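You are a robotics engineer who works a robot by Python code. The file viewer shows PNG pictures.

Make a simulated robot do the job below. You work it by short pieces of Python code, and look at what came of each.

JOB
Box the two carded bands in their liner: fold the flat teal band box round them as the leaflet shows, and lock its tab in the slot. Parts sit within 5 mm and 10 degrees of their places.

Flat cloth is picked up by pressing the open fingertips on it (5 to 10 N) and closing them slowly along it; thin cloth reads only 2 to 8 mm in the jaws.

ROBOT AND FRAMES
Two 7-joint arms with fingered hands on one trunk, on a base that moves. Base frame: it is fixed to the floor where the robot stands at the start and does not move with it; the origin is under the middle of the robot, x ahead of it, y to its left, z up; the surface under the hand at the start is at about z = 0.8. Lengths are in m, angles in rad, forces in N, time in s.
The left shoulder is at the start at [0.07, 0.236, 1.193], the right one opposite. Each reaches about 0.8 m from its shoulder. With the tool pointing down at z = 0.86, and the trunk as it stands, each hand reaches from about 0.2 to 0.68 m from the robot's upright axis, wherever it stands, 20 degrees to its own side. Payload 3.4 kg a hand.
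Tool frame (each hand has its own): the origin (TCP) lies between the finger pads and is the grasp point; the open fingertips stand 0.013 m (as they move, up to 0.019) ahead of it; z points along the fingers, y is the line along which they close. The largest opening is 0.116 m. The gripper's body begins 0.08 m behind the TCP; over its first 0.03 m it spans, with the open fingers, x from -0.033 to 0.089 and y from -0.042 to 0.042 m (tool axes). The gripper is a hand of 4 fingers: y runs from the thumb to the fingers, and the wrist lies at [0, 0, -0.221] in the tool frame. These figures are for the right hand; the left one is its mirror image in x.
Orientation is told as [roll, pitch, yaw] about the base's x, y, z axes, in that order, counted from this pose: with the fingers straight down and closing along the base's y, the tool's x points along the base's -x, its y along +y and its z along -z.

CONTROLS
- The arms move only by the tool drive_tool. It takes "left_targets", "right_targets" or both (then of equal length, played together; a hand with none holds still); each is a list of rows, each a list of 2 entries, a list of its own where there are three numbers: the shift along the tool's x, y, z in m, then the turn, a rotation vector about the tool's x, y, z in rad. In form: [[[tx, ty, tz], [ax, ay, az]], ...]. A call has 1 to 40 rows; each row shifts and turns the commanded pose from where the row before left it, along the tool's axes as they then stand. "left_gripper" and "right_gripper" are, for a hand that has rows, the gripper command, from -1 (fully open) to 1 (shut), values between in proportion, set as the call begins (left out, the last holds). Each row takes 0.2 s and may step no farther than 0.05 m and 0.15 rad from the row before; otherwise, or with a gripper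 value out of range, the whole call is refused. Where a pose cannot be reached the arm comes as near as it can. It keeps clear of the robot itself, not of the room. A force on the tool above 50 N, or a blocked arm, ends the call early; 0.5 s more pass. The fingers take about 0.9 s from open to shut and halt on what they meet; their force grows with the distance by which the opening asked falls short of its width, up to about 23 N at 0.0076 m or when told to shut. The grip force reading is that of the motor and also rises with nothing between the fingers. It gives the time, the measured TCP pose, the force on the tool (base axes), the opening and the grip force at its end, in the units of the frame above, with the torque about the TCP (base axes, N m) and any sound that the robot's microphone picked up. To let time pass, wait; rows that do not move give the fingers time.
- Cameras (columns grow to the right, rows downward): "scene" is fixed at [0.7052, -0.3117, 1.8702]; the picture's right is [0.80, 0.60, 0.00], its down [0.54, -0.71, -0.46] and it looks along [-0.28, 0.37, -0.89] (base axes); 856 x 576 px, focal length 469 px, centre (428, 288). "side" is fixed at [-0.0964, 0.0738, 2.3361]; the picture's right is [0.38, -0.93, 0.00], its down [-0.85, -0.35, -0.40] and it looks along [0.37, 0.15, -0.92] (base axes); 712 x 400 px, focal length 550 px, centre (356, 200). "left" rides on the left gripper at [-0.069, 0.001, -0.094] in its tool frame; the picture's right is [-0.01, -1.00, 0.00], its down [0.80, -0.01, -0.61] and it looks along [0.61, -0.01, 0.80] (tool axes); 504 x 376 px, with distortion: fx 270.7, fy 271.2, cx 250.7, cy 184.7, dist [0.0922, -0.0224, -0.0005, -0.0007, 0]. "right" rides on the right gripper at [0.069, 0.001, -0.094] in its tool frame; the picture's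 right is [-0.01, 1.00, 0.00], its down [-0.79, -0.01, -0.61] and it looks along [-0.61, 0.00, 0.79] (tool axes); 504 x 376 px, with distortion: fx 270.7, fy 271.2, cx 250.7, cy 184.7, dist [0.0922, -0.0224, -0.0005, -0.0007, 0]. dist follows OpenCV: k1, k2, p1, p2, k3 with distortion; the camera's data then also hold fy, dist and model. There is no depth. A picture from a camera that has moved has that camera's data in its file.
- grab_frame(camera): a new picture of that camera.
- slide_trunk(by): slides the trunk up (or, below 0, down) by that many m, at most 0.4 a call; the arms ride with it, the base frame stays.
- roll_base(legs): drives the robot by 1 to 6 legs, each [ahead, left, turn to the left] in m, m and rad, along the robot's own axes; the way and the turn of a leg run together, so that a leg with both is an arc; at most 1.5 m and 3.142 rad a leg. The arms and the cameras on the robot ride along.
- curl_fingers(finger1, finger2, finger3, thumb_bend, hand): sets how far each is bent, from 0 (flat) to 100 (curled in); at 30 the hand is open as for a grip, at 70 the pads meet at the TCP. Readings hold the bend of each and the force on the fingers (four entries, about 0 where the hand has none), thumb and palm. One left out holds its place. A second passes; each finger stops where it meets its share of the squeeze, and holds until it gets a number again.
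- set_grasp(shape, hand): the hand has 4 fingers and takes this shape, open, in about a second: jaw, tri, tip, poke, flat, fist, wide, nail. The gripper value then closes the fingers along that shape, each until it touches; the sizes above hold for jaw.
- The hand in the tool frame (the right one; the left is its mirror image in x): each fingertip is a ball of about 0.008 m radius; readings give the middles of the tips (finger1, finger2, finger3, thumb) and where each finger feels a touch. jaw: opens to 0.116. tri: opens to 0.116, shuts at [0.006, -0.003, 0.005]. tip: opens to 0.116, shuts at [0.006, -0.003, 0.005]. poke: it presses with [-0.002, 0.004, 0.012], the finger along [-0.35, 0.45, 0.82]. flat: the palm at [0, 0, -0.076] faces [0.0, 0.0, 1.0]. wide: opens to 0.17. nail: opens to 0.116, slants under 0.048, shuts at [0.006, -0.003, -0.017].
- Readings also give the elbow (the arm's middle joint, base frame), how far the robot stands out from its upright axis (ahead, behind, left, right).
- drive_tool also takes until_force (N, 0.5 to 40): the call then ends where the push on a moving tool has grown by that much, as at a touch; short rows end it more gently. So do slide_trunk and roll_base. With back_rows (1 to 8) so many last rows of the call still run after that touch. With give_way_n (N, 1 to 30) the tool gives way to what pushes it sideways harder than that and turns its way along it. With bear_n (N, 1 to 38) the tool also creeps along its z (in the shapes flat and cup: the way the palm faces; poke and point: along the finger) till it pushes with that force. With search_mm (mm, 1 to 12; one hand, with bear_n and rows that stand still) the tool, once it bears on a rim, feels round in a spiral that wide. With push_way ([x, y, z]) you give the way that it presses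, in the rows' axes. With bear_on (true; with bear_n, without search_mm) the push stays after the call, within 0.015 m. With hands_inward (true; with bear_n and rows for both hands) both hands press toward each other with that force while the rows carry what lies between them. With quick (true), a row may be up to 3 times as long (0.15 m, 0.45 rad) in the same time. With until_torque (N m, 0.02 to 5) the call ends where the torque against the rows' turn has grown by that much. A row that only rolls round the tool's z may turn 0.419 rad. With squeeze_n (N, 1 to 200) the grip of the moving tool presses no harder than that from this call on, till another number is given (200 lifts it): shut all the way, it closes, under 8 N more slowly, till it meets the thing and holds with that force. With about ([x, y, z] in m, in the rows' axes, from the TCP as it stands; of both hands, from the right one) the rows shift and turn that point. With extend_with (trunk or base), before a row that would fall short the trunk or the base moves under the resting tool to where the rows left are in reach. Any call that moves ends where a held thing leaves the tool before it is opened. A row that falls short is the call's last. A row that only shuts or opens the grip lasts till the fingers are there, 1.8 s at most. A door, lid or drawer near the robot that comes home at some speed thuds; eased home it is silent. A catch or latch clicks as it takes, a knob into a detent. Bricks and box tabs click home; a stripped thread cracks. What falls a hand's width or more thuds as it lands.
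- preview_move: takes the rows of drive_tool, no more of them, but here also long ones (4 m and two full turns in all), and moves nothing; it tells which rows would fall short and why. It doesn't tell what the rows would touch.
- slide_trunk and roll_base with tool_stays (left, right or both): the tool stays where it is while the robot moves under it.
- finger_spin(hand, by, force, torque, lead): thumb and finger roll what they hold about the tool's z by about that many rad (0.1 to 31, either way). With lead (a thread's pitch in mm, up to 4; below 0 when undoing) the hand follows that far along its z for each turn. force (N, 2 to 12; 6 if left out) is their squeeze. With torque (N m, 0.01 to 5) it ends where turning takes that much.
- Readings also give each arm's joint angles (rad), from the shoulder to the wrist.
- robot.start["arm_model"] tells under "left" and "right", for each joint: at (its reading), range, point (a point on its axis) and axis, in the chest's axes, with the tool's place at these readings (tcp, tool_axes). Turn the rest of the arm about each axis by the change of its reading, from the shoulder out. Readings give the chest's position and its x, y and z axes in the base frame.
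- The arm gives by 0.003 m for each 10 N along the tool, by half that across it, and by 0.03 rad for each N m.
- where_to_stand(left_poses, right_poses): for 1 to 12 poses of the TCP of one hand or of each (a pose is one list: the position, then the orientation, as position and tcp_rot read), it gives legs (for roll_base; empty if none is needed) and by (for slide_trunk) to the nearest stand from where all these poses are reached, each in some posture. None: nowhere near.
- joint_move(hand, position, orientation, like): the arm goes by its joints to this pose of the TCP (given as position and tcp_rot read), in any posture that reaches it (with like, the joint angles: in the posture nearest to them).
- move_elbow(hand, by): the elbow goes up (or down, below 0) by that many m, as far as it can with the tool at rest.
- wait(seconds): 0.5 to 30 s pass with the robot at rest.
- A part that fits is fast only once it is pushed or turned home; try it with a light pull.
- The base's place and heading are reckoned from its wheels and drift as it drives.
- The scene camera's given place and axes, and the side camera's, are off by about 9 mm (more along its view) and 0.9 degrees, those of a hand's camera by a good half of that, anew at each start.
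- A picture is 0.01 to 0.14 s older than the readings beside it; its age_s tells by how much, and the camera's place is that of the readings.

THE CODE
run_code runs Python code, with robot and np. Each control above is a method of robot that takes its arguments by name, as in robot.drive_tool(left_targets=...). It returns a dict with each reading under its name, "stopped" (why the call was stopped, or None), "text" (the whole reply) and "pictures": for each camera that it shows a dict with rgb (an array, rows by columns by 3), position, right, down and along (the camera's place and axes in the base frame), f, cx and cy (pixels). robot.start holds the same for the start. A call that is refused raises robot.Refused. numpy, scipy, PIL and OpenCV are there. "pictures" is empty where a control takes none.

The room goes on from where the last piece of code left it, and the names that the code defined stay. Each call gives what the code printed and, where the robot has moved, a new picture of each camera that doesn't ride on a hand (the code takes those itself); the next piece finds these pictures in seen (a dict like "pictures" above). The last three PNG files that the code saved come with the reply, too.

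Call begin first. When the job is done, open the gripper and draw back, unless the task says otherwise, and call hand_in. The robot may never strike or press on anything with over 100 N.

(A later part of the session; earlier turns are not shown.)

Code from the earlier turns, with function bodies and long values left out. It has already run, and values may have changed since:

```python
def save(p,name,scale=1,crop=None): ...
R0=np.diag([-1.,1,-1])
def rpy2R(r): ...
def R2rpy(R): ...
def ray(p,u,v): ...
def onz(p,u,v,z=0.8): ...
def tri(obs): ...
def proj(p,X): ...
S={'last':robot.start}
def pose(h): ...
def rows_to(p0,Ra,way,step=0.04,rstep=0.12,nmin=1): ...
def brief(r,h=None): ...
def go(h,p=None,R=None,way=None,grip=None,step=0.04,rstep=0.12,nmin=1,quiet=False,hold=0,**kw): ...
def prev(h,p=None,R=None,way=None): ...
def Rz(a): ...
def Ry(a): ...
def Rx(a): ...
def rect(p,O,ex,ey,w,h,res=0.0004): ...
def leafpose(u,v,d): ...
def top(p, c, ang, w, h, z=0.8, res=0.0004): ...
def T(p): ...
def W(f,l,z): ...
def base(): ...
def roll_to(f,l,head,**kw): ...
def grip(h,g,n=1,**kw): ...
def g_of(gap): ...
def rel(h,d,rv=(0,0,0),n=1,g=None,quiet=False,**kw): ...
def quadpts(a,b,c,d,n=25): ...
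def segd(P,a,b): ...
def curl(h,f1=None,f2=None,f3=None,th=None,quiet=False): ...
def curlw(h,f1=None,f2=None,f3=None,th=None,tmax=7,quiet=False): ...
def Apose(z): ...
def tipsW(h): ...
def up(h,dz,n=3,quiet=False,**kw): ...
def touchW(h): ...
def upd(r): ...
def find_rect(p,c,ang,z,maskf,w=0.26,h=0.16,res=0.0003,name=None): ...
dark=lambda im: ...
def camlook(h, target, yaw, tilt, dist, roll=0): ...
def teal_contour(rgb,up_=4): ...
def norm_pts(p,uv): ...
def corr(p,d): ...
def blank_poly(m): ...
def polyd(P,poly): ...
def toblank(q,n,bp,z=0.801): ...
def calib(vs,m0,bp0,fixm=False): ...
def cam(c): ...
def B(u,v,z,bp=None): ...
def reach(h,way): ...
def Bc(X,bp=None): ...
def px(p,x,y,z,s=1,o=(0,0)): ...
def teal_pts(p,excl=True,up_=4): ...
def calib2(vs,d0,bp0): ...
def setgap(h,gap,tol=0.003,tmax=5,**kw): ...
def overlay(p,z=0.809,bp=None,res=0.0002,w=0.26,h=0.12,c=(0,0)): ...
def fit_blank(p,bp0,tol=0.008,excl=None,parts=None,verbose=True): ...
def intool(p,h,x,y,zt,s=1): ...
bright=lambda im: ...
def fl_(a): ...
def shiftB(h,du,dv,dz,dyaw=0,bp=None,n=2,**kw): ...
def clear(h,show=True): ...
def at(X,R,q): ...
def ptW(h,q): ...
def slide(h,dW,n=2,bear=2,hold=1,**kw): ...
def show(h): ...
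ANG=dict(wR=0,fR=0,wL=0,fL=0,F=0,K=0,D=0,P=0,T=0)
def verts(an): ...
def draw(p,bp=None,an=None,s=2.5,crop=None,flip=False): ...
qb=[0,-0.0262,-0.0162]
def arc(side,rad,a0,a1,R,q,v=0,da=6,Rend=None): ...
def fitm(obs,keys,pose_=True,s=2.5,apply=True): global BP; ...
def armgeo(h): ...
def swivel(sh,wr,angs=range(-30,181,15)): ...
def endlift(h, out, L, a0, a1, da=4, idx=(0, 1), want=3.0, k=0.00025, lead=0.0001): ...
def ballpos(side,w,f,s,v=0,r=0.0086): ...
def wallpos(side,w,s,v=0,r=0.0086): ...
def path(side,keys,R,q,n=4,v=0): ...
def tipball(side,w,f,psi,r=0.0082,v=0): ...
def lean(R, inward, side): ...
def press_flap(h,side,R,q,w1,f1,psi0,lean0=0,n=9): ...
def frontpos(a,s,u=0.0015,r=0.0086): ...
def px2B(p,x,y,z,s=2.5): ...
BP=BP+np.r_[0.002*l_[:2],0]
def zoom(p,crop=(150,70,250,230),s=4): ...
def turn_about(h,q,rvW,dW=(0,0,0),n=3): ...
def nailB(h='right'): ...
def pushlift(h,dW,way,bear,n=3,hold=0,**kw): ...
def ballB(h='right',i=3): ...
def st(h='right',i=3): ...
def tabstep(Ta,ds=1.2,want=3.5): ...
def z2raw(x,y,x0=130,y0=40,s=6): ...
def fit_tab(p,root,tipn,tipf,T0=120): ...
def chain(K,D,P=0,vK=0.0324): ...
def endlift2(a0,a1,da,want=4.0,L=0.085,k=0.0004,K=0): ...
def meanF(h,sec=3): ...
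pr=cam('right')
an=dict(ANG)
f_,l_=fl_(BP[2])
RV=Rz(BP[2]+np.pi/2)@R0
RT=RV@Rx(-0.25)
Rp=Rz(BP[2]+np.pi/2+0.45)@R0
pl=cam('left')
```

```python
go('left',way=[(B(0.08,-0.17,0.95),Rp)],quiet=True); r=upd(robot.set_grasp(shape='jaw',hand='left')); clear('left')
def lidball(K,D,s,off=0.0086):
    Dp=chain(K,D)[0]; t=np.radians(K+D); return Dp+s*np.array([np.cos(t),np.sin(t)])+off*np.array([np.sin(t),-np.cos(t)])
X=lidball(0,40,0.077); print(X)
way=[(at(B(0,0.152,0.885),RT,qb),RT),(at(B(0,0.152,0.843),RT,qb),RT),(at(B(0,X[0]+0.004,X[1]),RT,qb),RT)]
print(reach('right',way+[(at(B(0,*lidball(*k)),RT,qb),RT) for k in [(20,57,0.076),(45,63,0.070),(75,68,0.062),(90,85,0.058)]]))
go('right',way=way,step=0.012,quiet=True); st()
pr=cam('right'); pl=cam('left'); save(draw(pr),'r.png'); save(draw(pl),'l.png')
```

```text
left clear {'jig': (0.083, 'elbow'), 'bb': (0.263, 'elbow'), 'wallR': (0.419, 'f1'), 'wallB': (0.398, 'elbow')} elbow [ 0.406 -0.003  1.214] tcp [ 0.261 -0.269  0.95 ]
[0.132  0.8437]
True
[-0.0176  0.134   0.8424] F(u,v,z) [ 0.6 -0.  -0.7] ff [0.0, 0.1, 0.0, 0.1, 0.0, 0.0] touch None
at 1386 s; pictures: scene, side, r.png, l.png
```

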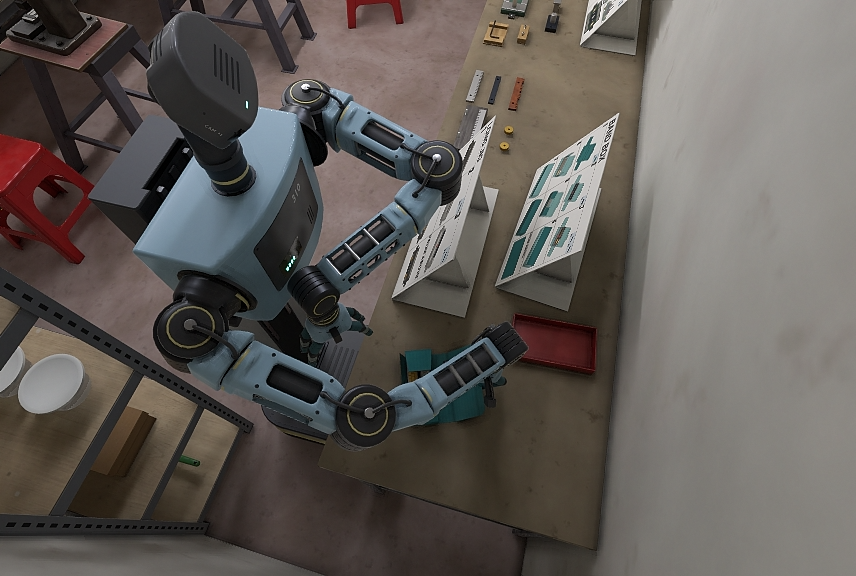

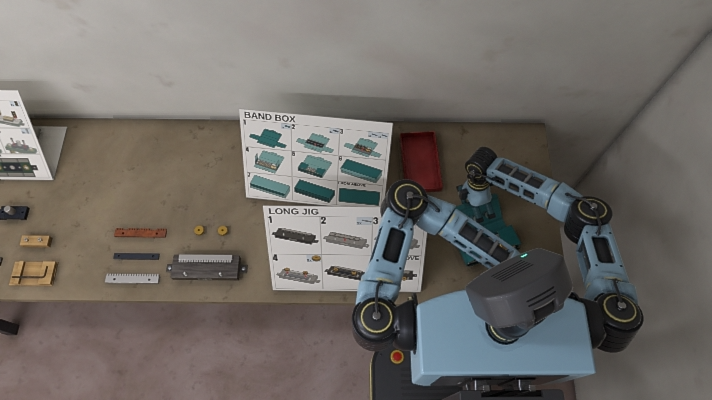

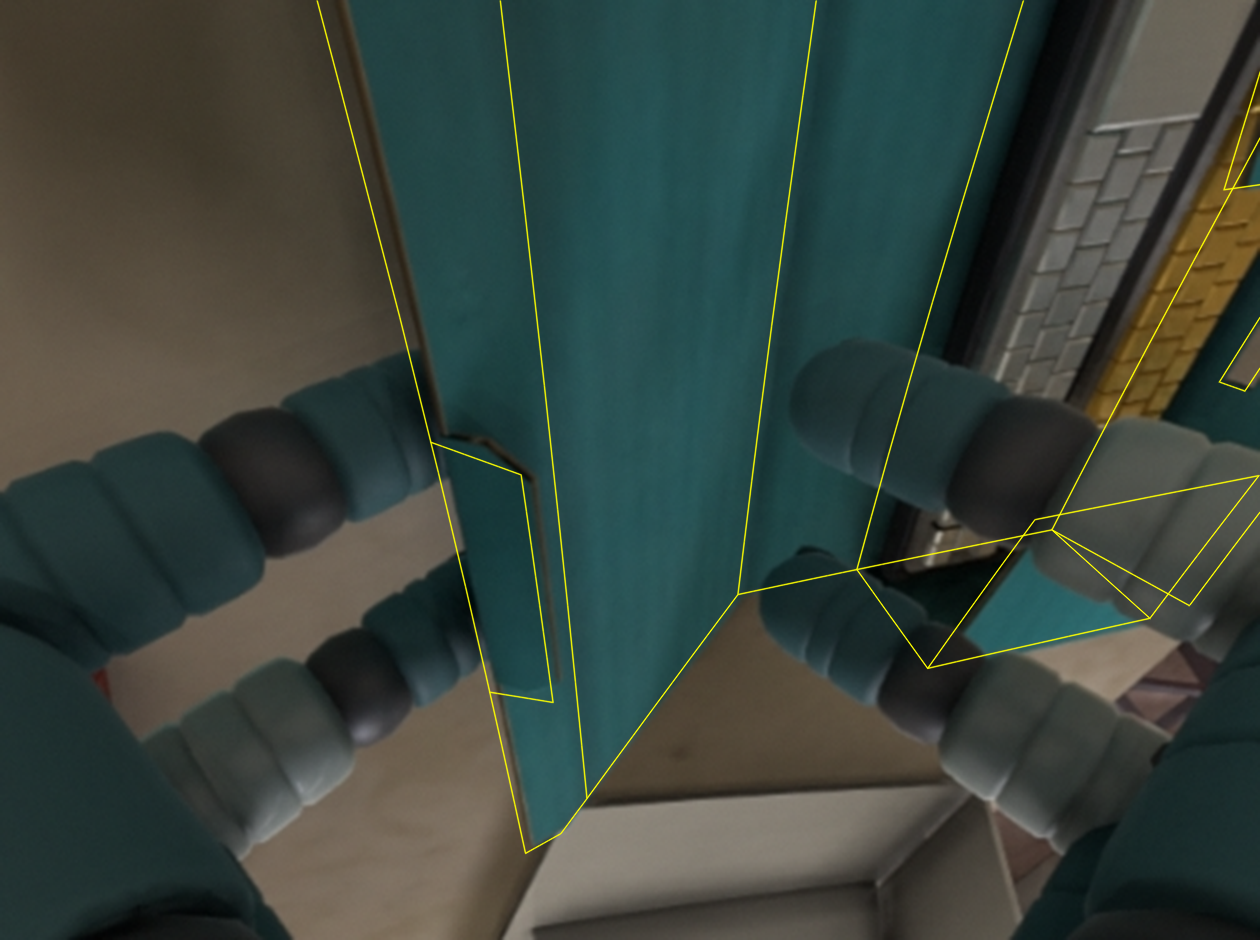

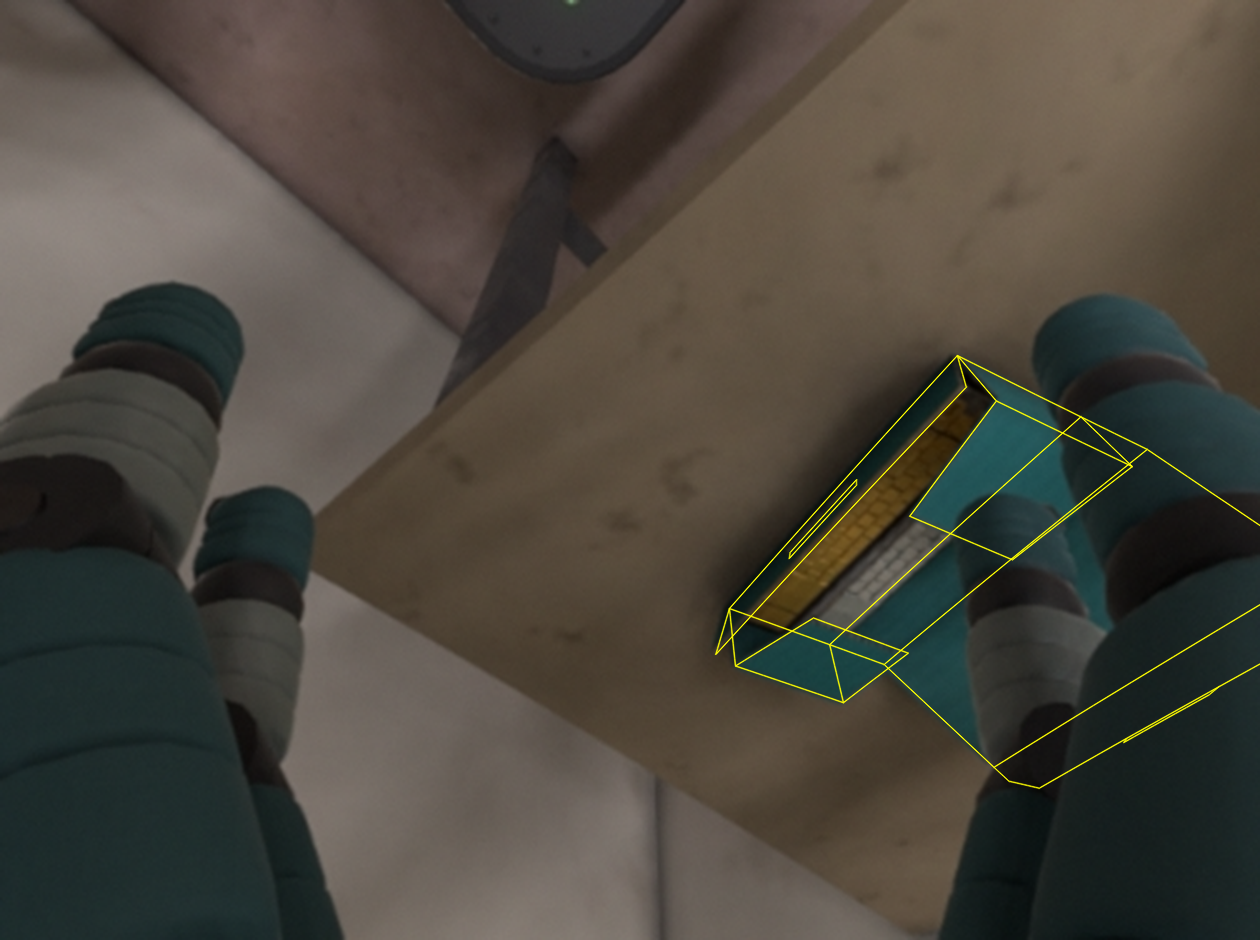

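```python
def lidgo(path,u=0,R=None,step=0.004):
    R=RT if R is None else R
    for k in path:
        X=lidball(*k); go('right',way=[(at(B(u,*X),R,qb),R)],step=step,quiet=True); print(k,end=' '); st()
lidgo([(3,44,0.077),(10,49,0.076),(20,57,0.074),(30,61,0.072)])
pr=cam('right'); pl=cam('left'); an=dict(ANG); an.update(K=30,D=61); save(draw(pr,an=an),'r.png'); save(draw(pl,an=an),'l.png')
```

```text
(3, 44, 0.077) [-0.0188  0.1281  0.8514] F(u,v,z) [-0.1 -0.8 -0.6] ff [0.0, 0.1, 0.0, 0.0, 0.2, 0.0] touch None 
(10, 49, 0.076) [-0.0186  0.1138  0.868 ] F(u,v,z) [-0.5 -0.2  0.3] ff [0.1, 0.0, 0.0, 0.0, 0.3, 0.1] touch None 
(20, 57, 0.074) [-0.0208  0.0891  0.8808] F(u,v,z) [0.4 0.  0. ] ff [0.0, 0.1, 0.3, 0.0, 0.2, 0.1] touch None 
(30, 61, 0.072) [-0.0185  0.0688  0.8897] F(u,v,z) [-0.   0.8 -0.9] ff [0.0, 0.0, 0.2, 0.0, 0.2, 0.0] touch None
at 1392 s; pictures: scene, side, r.png, l.png
```

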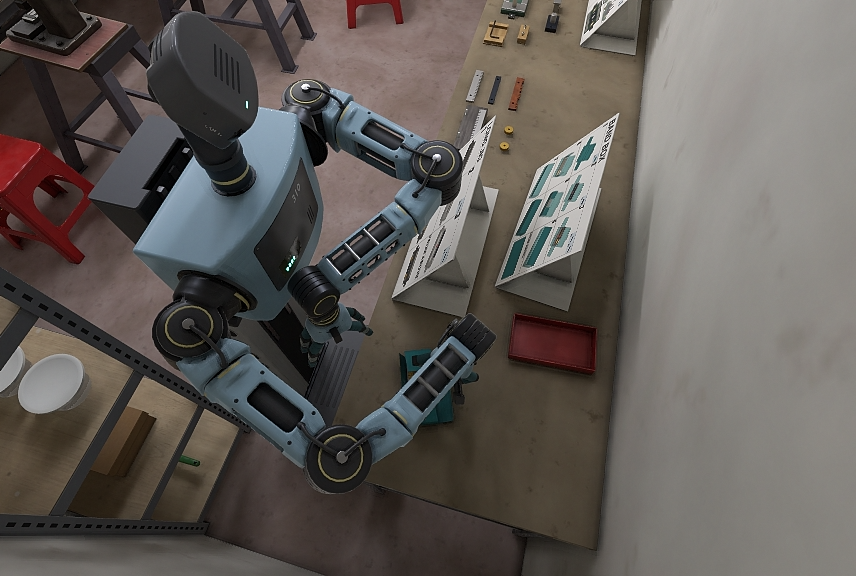

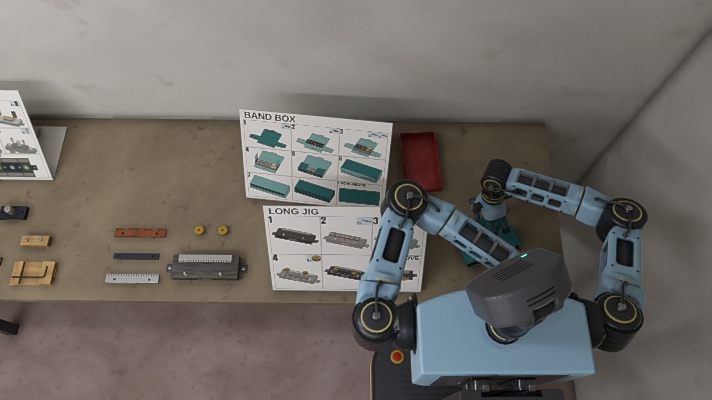

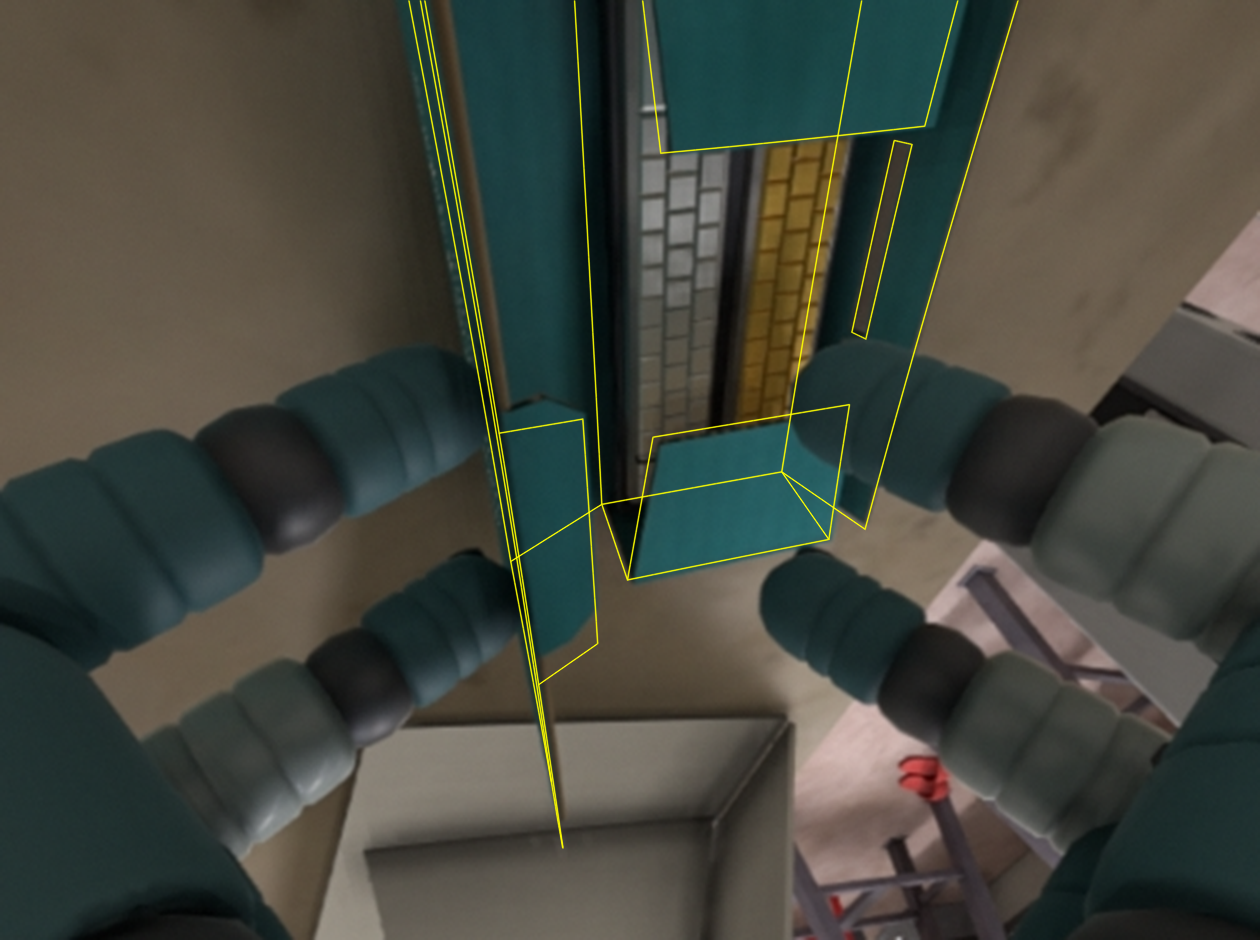

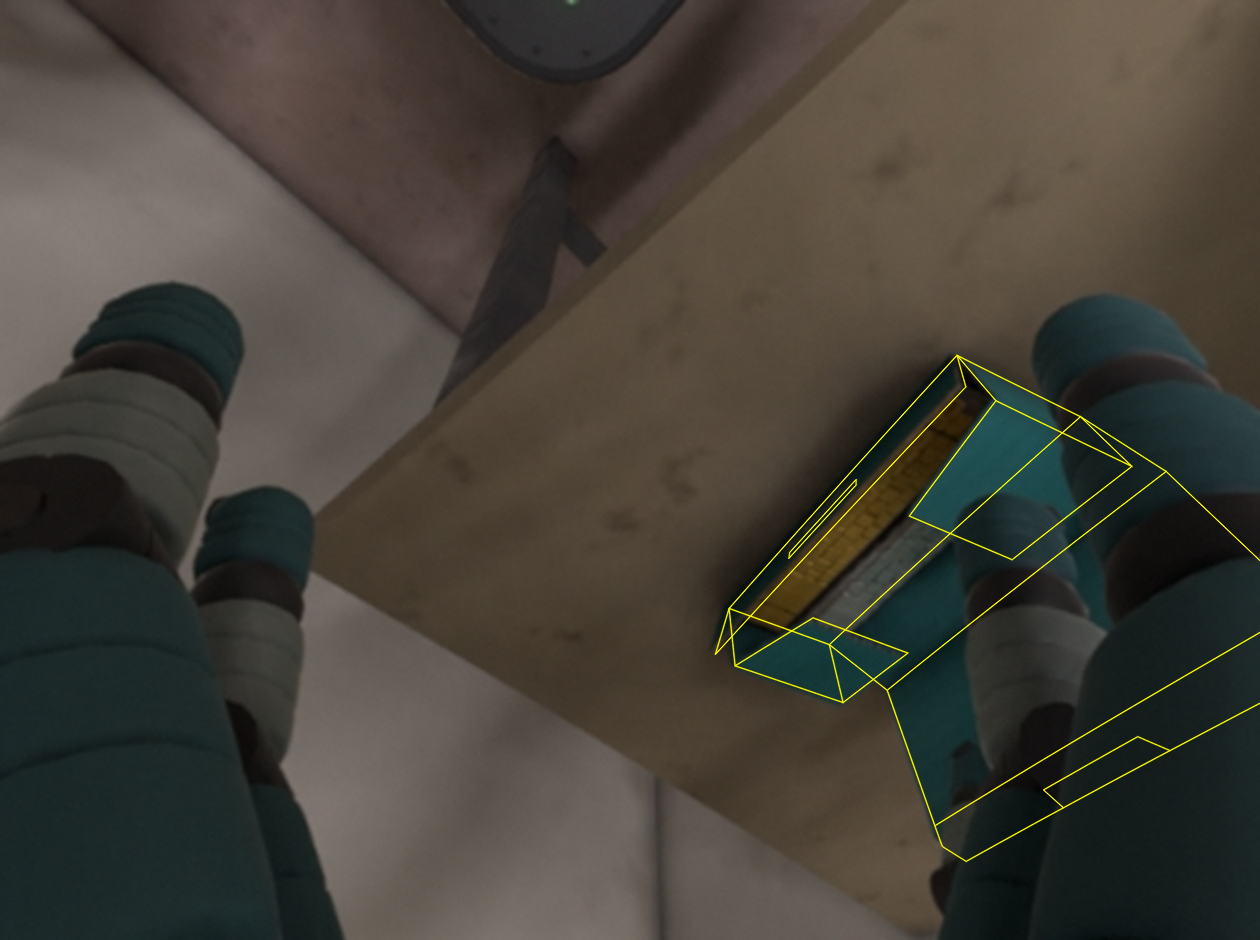

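```python
lidgo([(38,65,0.070),(46,67,0.067),(54,69,0.065),(62,70,0.063),(70,72,0.061),(78,73,0.059)])
clear('right')
pr=cam('right'); pl=cam('left'); an=dict(ANG); an.update(K=78,D=73); save(draw(pr,an=an),'r.png'); save(draw(pl,an=an),'l.png')
```

```text
(38, 65, 0.07) [-0.0182  0.0547  0.8905] F(u,v,z) [ 0.1  0.1 -0.6] ff [0.0, 0.0, 0.3, 0.0, 0.2, 0.0] touch None 
(46, 67, 0.067) [-0.0184  0.0378  0.8897] F(u,v,z) [-0.5  0.6  0.5] ff [0.0, 0.0, 0.3, 0.1, 0.2, 0.1] touch None 
(54, 69, 0.065) [-0.0199  0.0252  0.8875] F(u,v,z) [0.2 0.7 0.2] ff [0.0, 0.0, 0.3, 0.1, 0.2, 0.0] touch None 
(62, 70, 0.063) [-0.0169  0.0126  0.8836] F(u,v,z) [-0.4  1.   0. ] ff [0.0, 0.1, 0.3, 0.1, 0.1, 0.0] touch [None, None, [0.0253, 0.0086, 0.8764], None] 
(70, 72, 0.061) [-0.0201  0.0022  0.877 ] F(u,v,z) [0.4 0.3 0.1] ff [0.0, 0.2, 0.0, 0.1, 0.6, 0.1] touch [None, None, None, [-0.0201, 0.0041, 0.8686]] 
(78, 73, 0.059) [-0.0193 -0.0076  0.8687] F(u,v,z) [0.  0.  0.7] ff [0.0, 0.0, 0.3, 0.1, 0.5, 0.0] touch [None, None, [0.0186, 0.0063, 0.8688], [-0.0194, 0.0067, 0.8692]] 
right clear {'jig': (0.141, 'wrist'), 'bb': (0.306, 'wrist'), 'wallR': (0.135, 'elbow'), 'wallB': (0.345, 'wrist')} elbow [ 0.352 -0.557  1.146] tcp [ 0.414 -0.299  0.861]
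at 1402 s; pictures: scene, side, r.png, l.png
```

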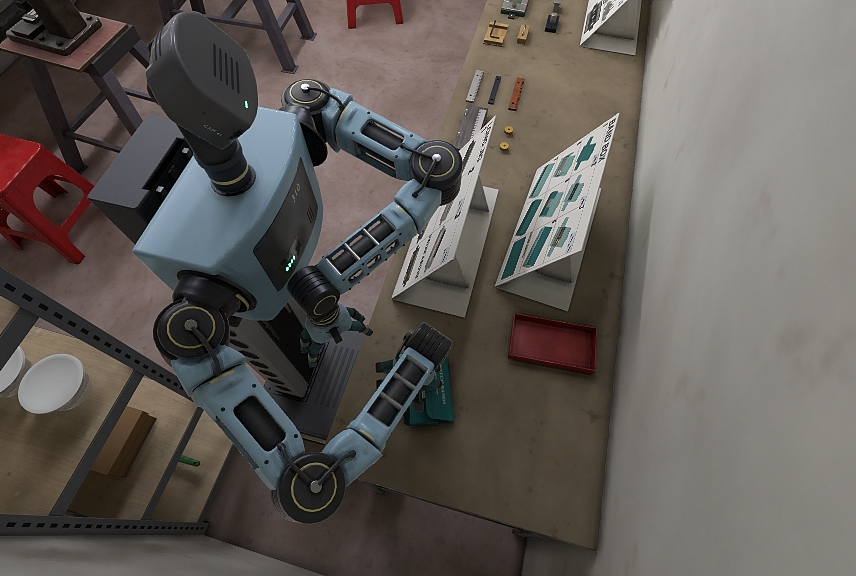

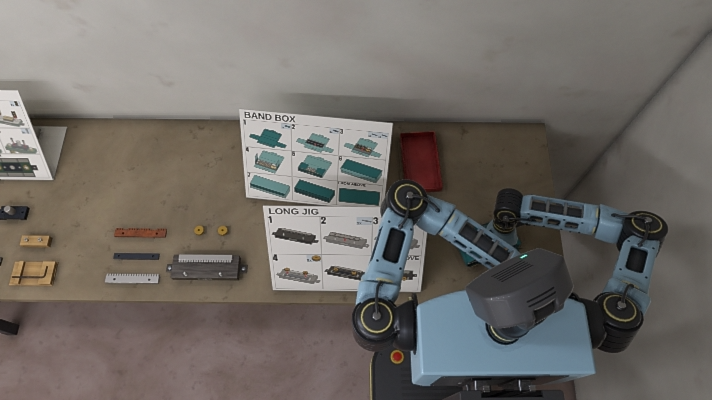

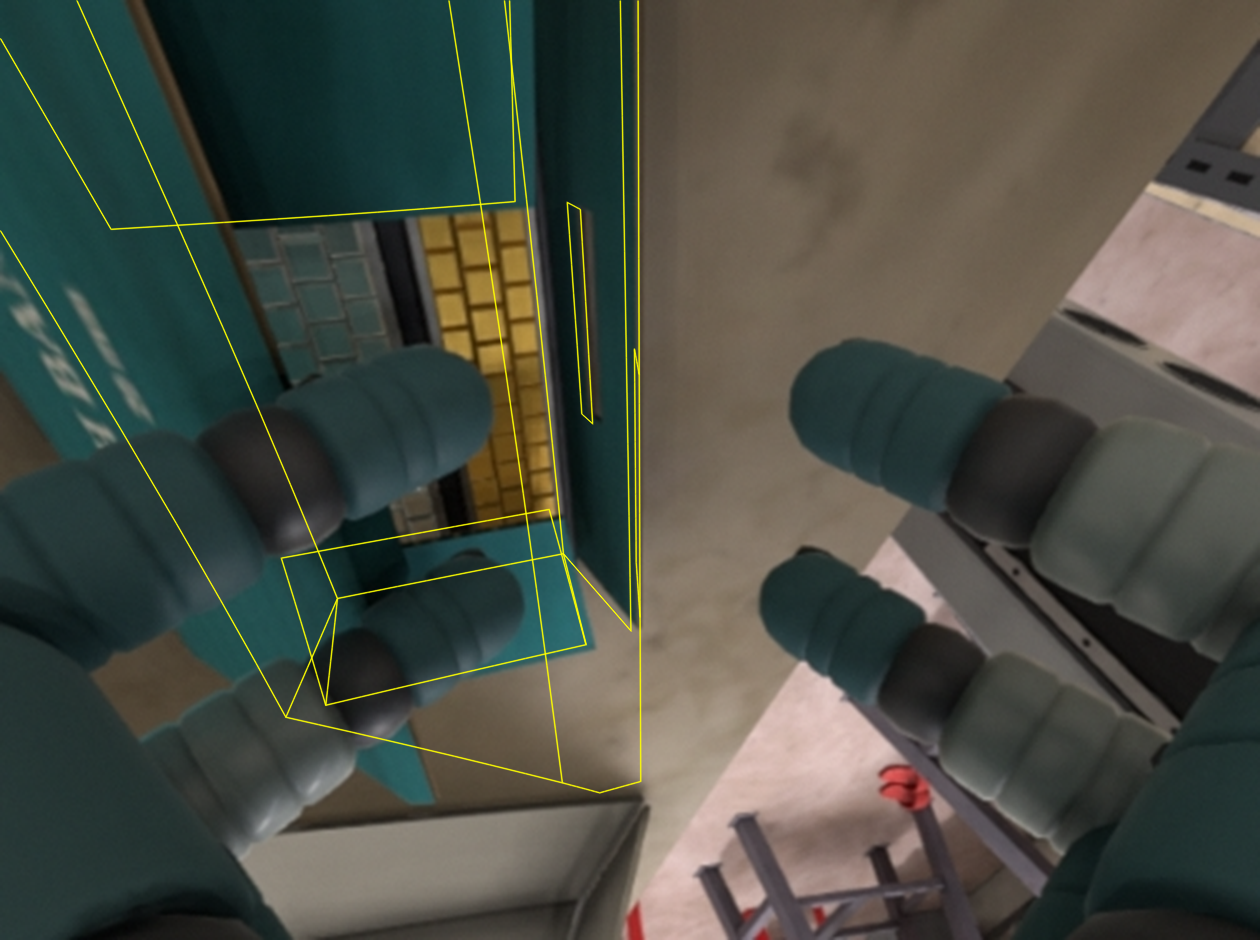

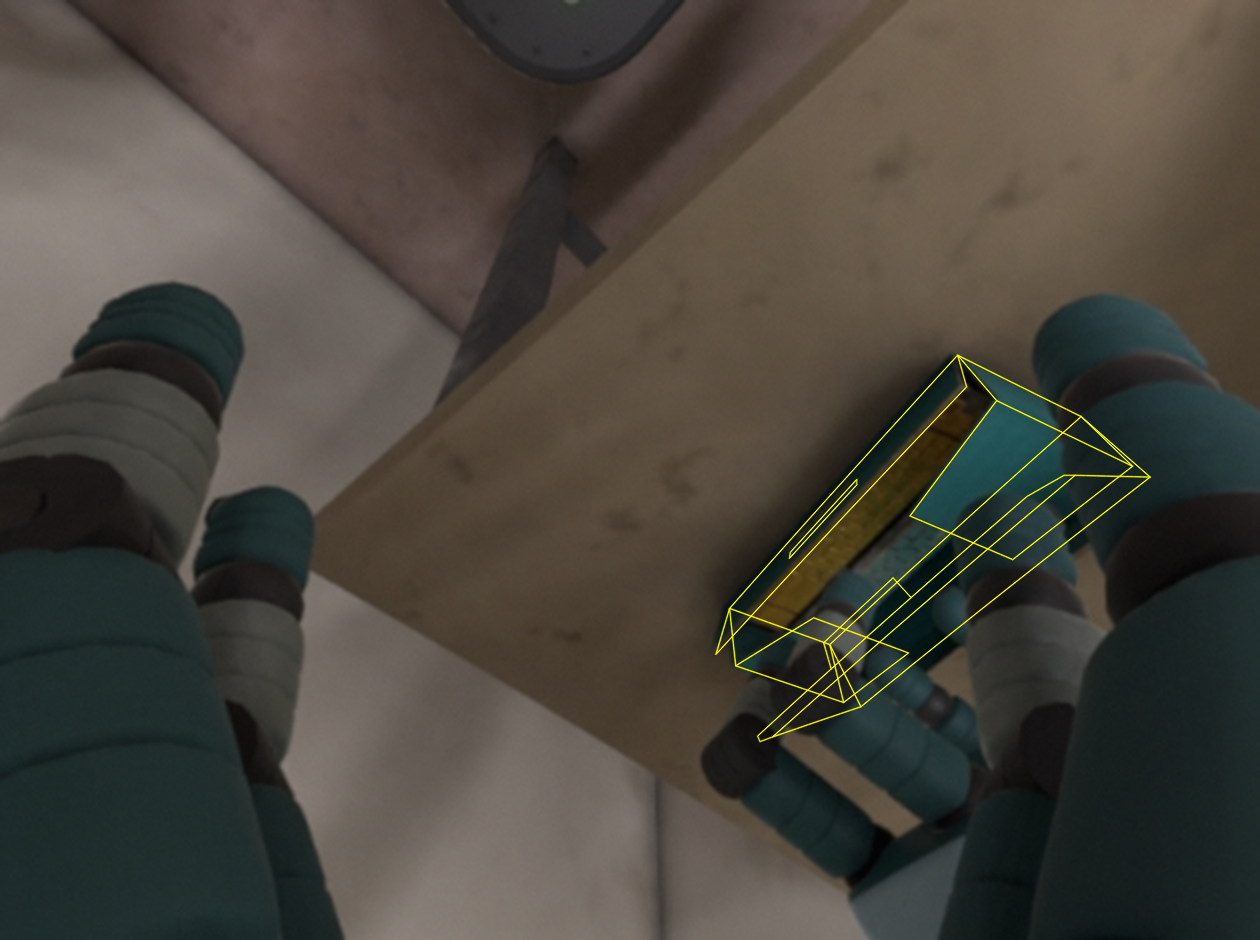

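```python
an0=dict(ANG); ANG.update(K=20,D=115)
fitm([(pr,{'PL':(432,803),'chL':(408,802),'KL':(180,632),'wLf':(594,648),'tRf':(533,207),'FL':(640,632)})],['K','D','P'],apply=False)
r=shiftB('right',0,0.004,0.03,n=6); st()
r=shiftB('right',0,0.02,0.035,n=5); st()
go('right',way=[(B(-0.03,0.04,0.95),RV)],quiet=True); r=upd(robot.set_grasp(shape='jaw',hand='right'))
pr=cam('right'); pl=cam('left'); ANG.update(K=12,D=88); save(draw(pr),'r.png'); save(draw(pl),'l.png')
```

```text
pose [ 0.5205 -0.0999  0.7173] shift [ 0.0008 -0.0025] -0.0084 {'K': 11.2, 'D': 122.4, 'P': 0.0} res {'KL': [4.5, 6.3]}
[-0.0198 -0.0051  0.8988] F(u,v,z) [ 0.1  0.6 -0.6] ff [0.0, 0.1, 0.1, 0.1, 0.1, 0.0] touch None 
[-0.0181  0.0159  0.9334] F(u,v,z) [ 0.4 -0.6 -0.2] ff [0.1, 0.0, 0.0, 0.0, 0.1, 0.0] touch None
at 1407 s; pictures: scene, side, r.png, l.png
```

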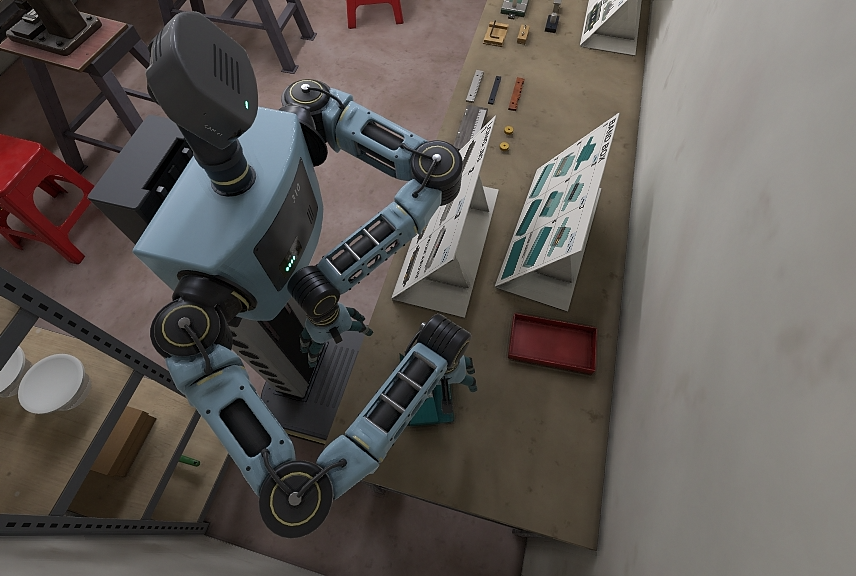

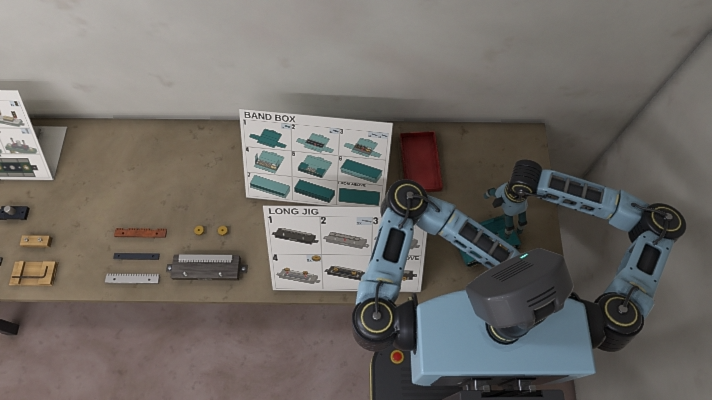

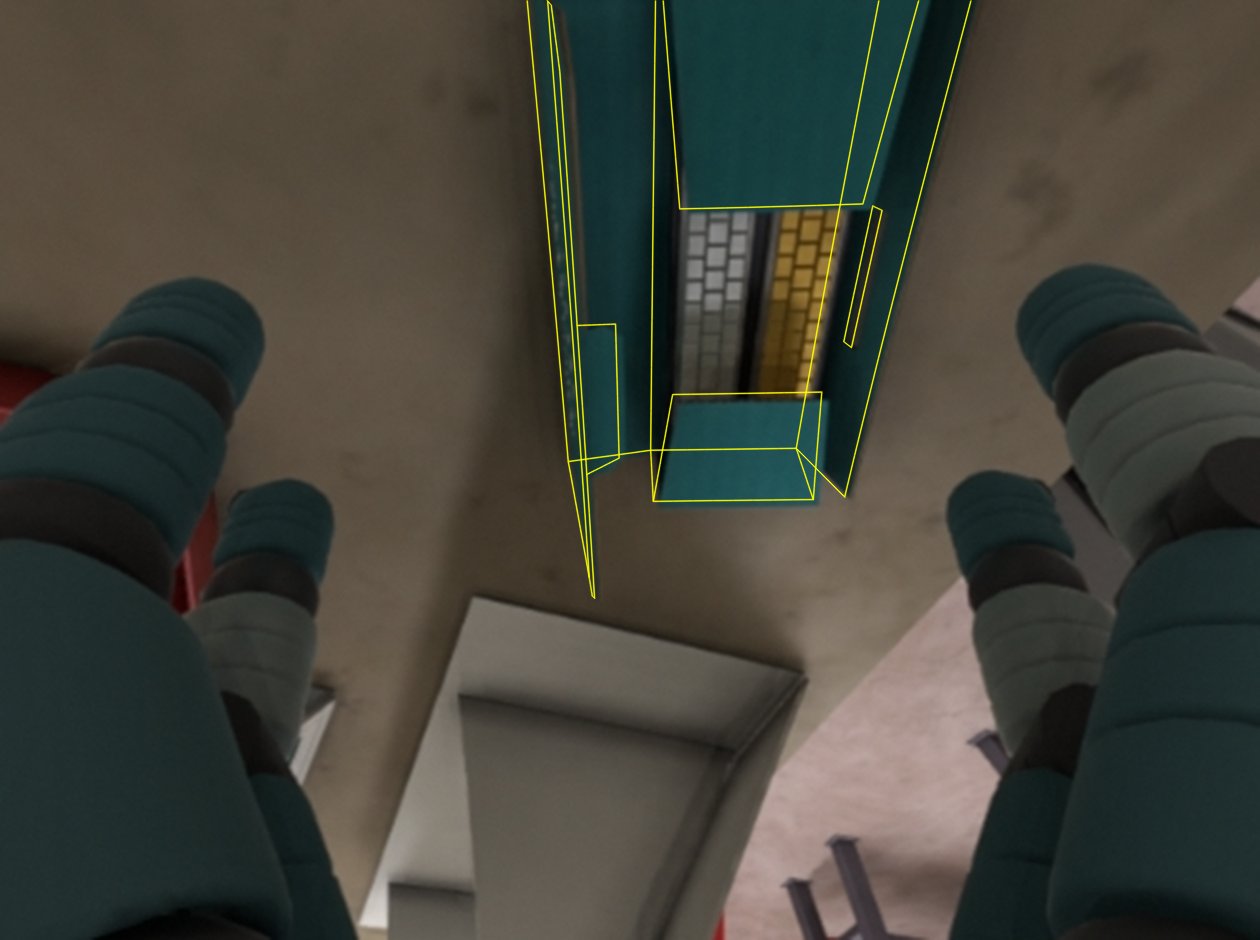

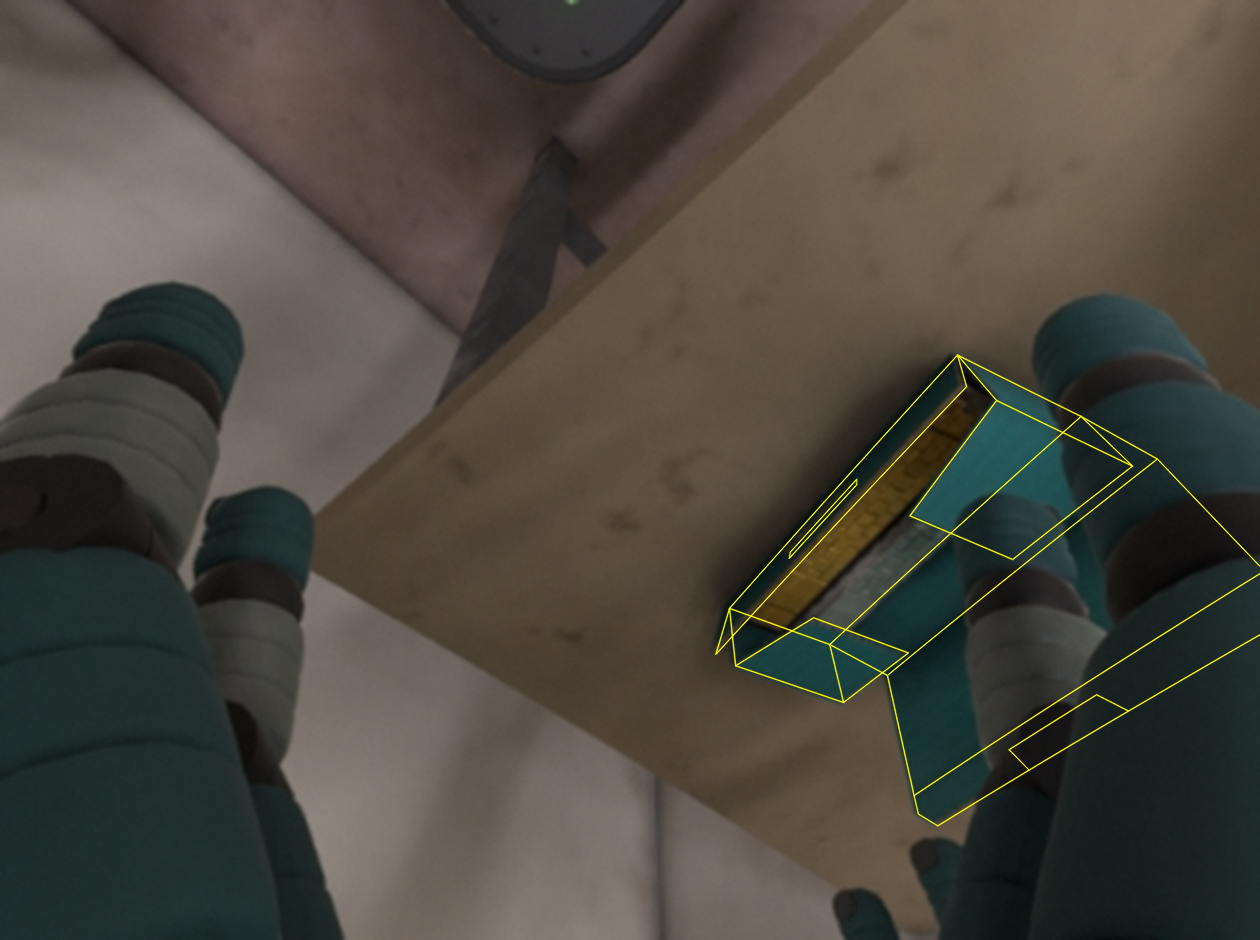

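```python
fitm([(pr,{'PL':(596,598),'wLb':(658,506),'wLf':(817,505),'FL':(848,498),'tRb':(685,212),'tRf':(872,208)}),(pl,{'PL':(1400,1000)} and {'KR':(888,676),'chR':(917,813),'wRf':(735,667),'FR':(716,655)})],['K','D'],apply=False)
Rh=Rz(BP[2]+np.pi)@R0
print('right',reach('right',[(B(0,0.10,0.93),Rh),(B(0,0.095,0.814),Rh),(B(0,0.075,0.835),Rh),(B(0,0.058,0.845),Rh)]))
for ln in (0.5,0.65,0.8):
    print('left',ln,reach('left',[(B(0.01,-0.08,0.90),RV@Rx(ln)),(B(0.01,-0.055,0.82),RV@Rx(ln))]))
r=grip('left',1.0,squeeze_n=20); print(r['left_fingertips'],r['left_bend'])
pl=cam('left'); save(pl,'l.png',2.5)
```

```text
pose [ 0.5211 -0.0991  0.7276] shift [ 0.001  -0.0016] 0.0019 {'K': 11.8, 'D': 87.6} res {'wLf': [-0.0, -1.6], 'tRf': [-1.9, -0.4]}
right True
left 0.5 True
left hand would fall short: row 3, 4 (row 3: the arm would meet the robot's body; short by 0.03 m and 0.192 rad; the last pose is in reach with the trunk moved by -0.1 m; with extend_with the robot looks for a place from which the rows are in reach)
left fingertips at the last pose, as now bent (base frame): [[0.426, -0.147, 0.776], [0.451, -0.176, 0.776], [0.53, -0.105, 0.856], [0.504, -0.077, 0.
left 0.65 False
left hand would fall short: row 3, 4, 5 (row 3: the arm would meet the robot's body; short by 0.034 m and 0.262 rad; no clear posture reaches the last pose from here; it does with the base -0.071 m ahead and -0.071 to the left; it does with the tool turned by [-0.14, -0.122, -0.192] rad about the base axes; with extend_with the robot looks for a place from which the rows are in reach)
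left fingert
left 0.8 False
[[-0.0196, 0.007, 0.006], [0.0187, 0.0056, 0.0053], [0.0188, -0.0082, 0.005], [-0.0196, -0.006, 0.005]] [70.0, 71.0, 70.0, 70.0]
at 1412 s; pictures: scene, side, l.png
```

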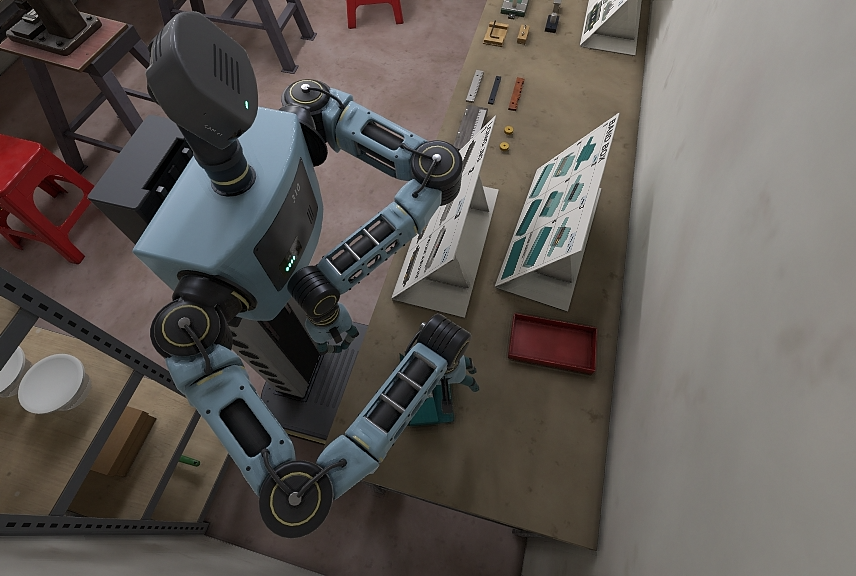

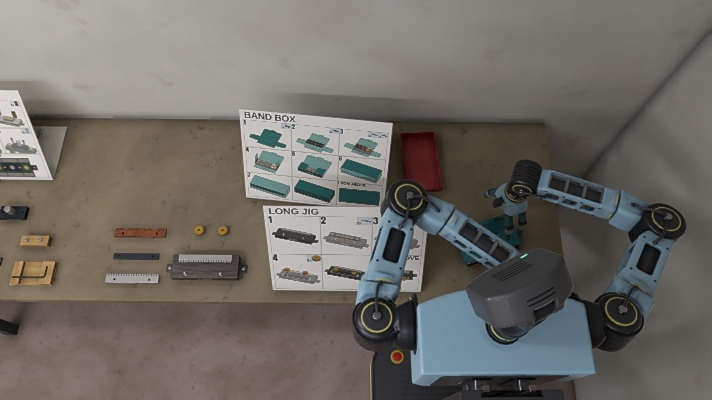

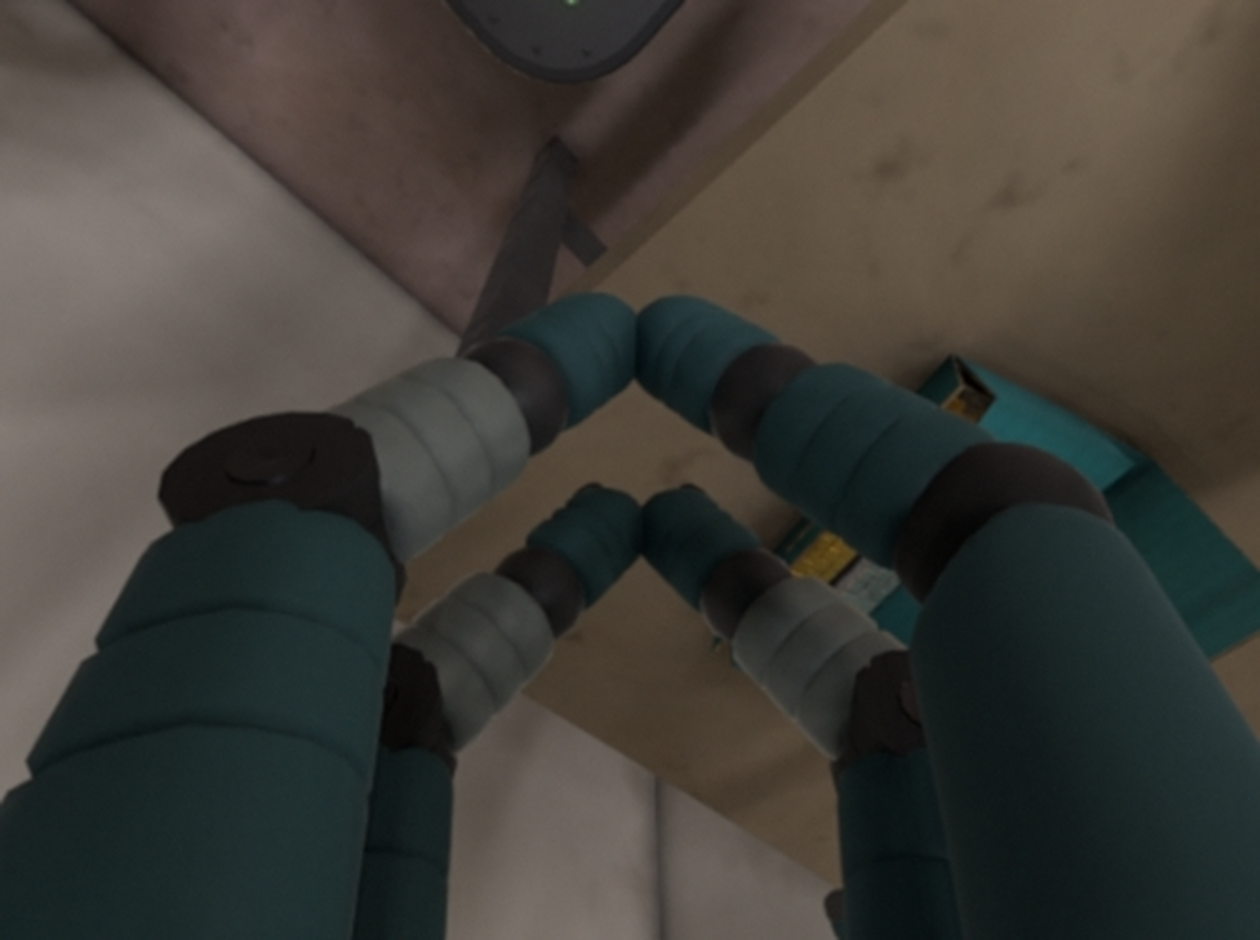

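```python
def ray_tool(p,h,x,y,xp,s=2.5):
    P0,R=pose(h); a=onz(p,(x+0.5)/s-0.5,(y+0.5)/s-0.5,p['position'][2]-0.05); c=R.T@(np.array(p['position'])-P0); d=R.T@(a-np.array(p['position']))
    return (c+d*(xp-c[0])/d[0]).round(4)
for n,(x,y) in {'tip':(688,345),'dj':(770,400),'mj':(1000,540),'mj_out':(1110,505),'f1 tip':(585,342),'f1 dj':(508,400),'f1 mj':(285,510),'f1 mj out':(160,490)}.items(): print(n,ray_tool(pl,'left',x,y,-0.019))
RL0=Rz(BP[2])@R0
for u in (0.0,0.03):
  for ln in (0,0.2):
    Rl=RL0@Ry(ln); print(u,ln,'z axis',np.round([Rl[:,2]@l_,Rl[:,2]@f_],2),reach('left',[(B(u,-0.10,0.92),Rl),(B(u,-0.065,0.82),Rl)]))
print(S['last']['left_joint angles'],[ (round(j['range'][0],2),round(j['range'][1],2)) for j in robot.start['arm_model']['left']['joints']] if 'joints' in robot.start['arm_model']['left'] else robot.start['arm_model']['left'].keys())
```

```text
tip [-0.019  -0.0082  0.006 ]
dj [-0.019  -0.0179 -0.0093]
mj [-0.019  -0.0361 -0.0352]
mj_out [-0.019  -0.0496 -0.0297]
f1 tip [-0.019   0.0072  0.0066]
f1 dj [-0.019   0.0164 -0.0099]
f1 mj [-0.019   0.036  -0.0318]
f1 mj out [-0.019   0.0497 -0.0287]
0.0 0 z axis [0. 0.] True
left hand would fall short: row 9 (row 9: the arm would meet the other arm; short by 0.035 m and 0.0 rad; the last pose is in reach with the trunk moved by -0.35 m; with extend_with the robot looks for a place from which the rows are in reach)
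left fingertips at the last pose, as now bent (base frame): [[0.483, -0.126, 0.81], [0.457, -0.152, 0.819], [0.465, -0.161, 0.819], [0.491, -0.135, 0.811]]
0.0 0.2 z axis [-0.  -0.2] False
0.03 0 z axis [0. 0.] True
left hand would fall short: row 9 (row 9: the arm would meet the other arm; short by 0.009 m and 0.0 rad; the last pose is in reach with the trunk moved by -0.05 m; with extend_with the robot looks for a place from which the rows are in reach)
left fingertips at the last pose, as now bent (base frame): [[0.463, -0.103, 0.81], [0.437, -0.129, 0.819], [0.445, -0.138, 0.819], [0.471, -0.112, 0.811]]
0.03 0.2 z axis [-0.  -0.2] False
[1.508, -0.15, -1.754, 2.012, -1.705, 1.44, 2.978] dict_keys(['at', 'range', 'point', 'axis', 'slides', 'tcp', 'tool_axes'])
at 1412 s; pictures: scene, side
```

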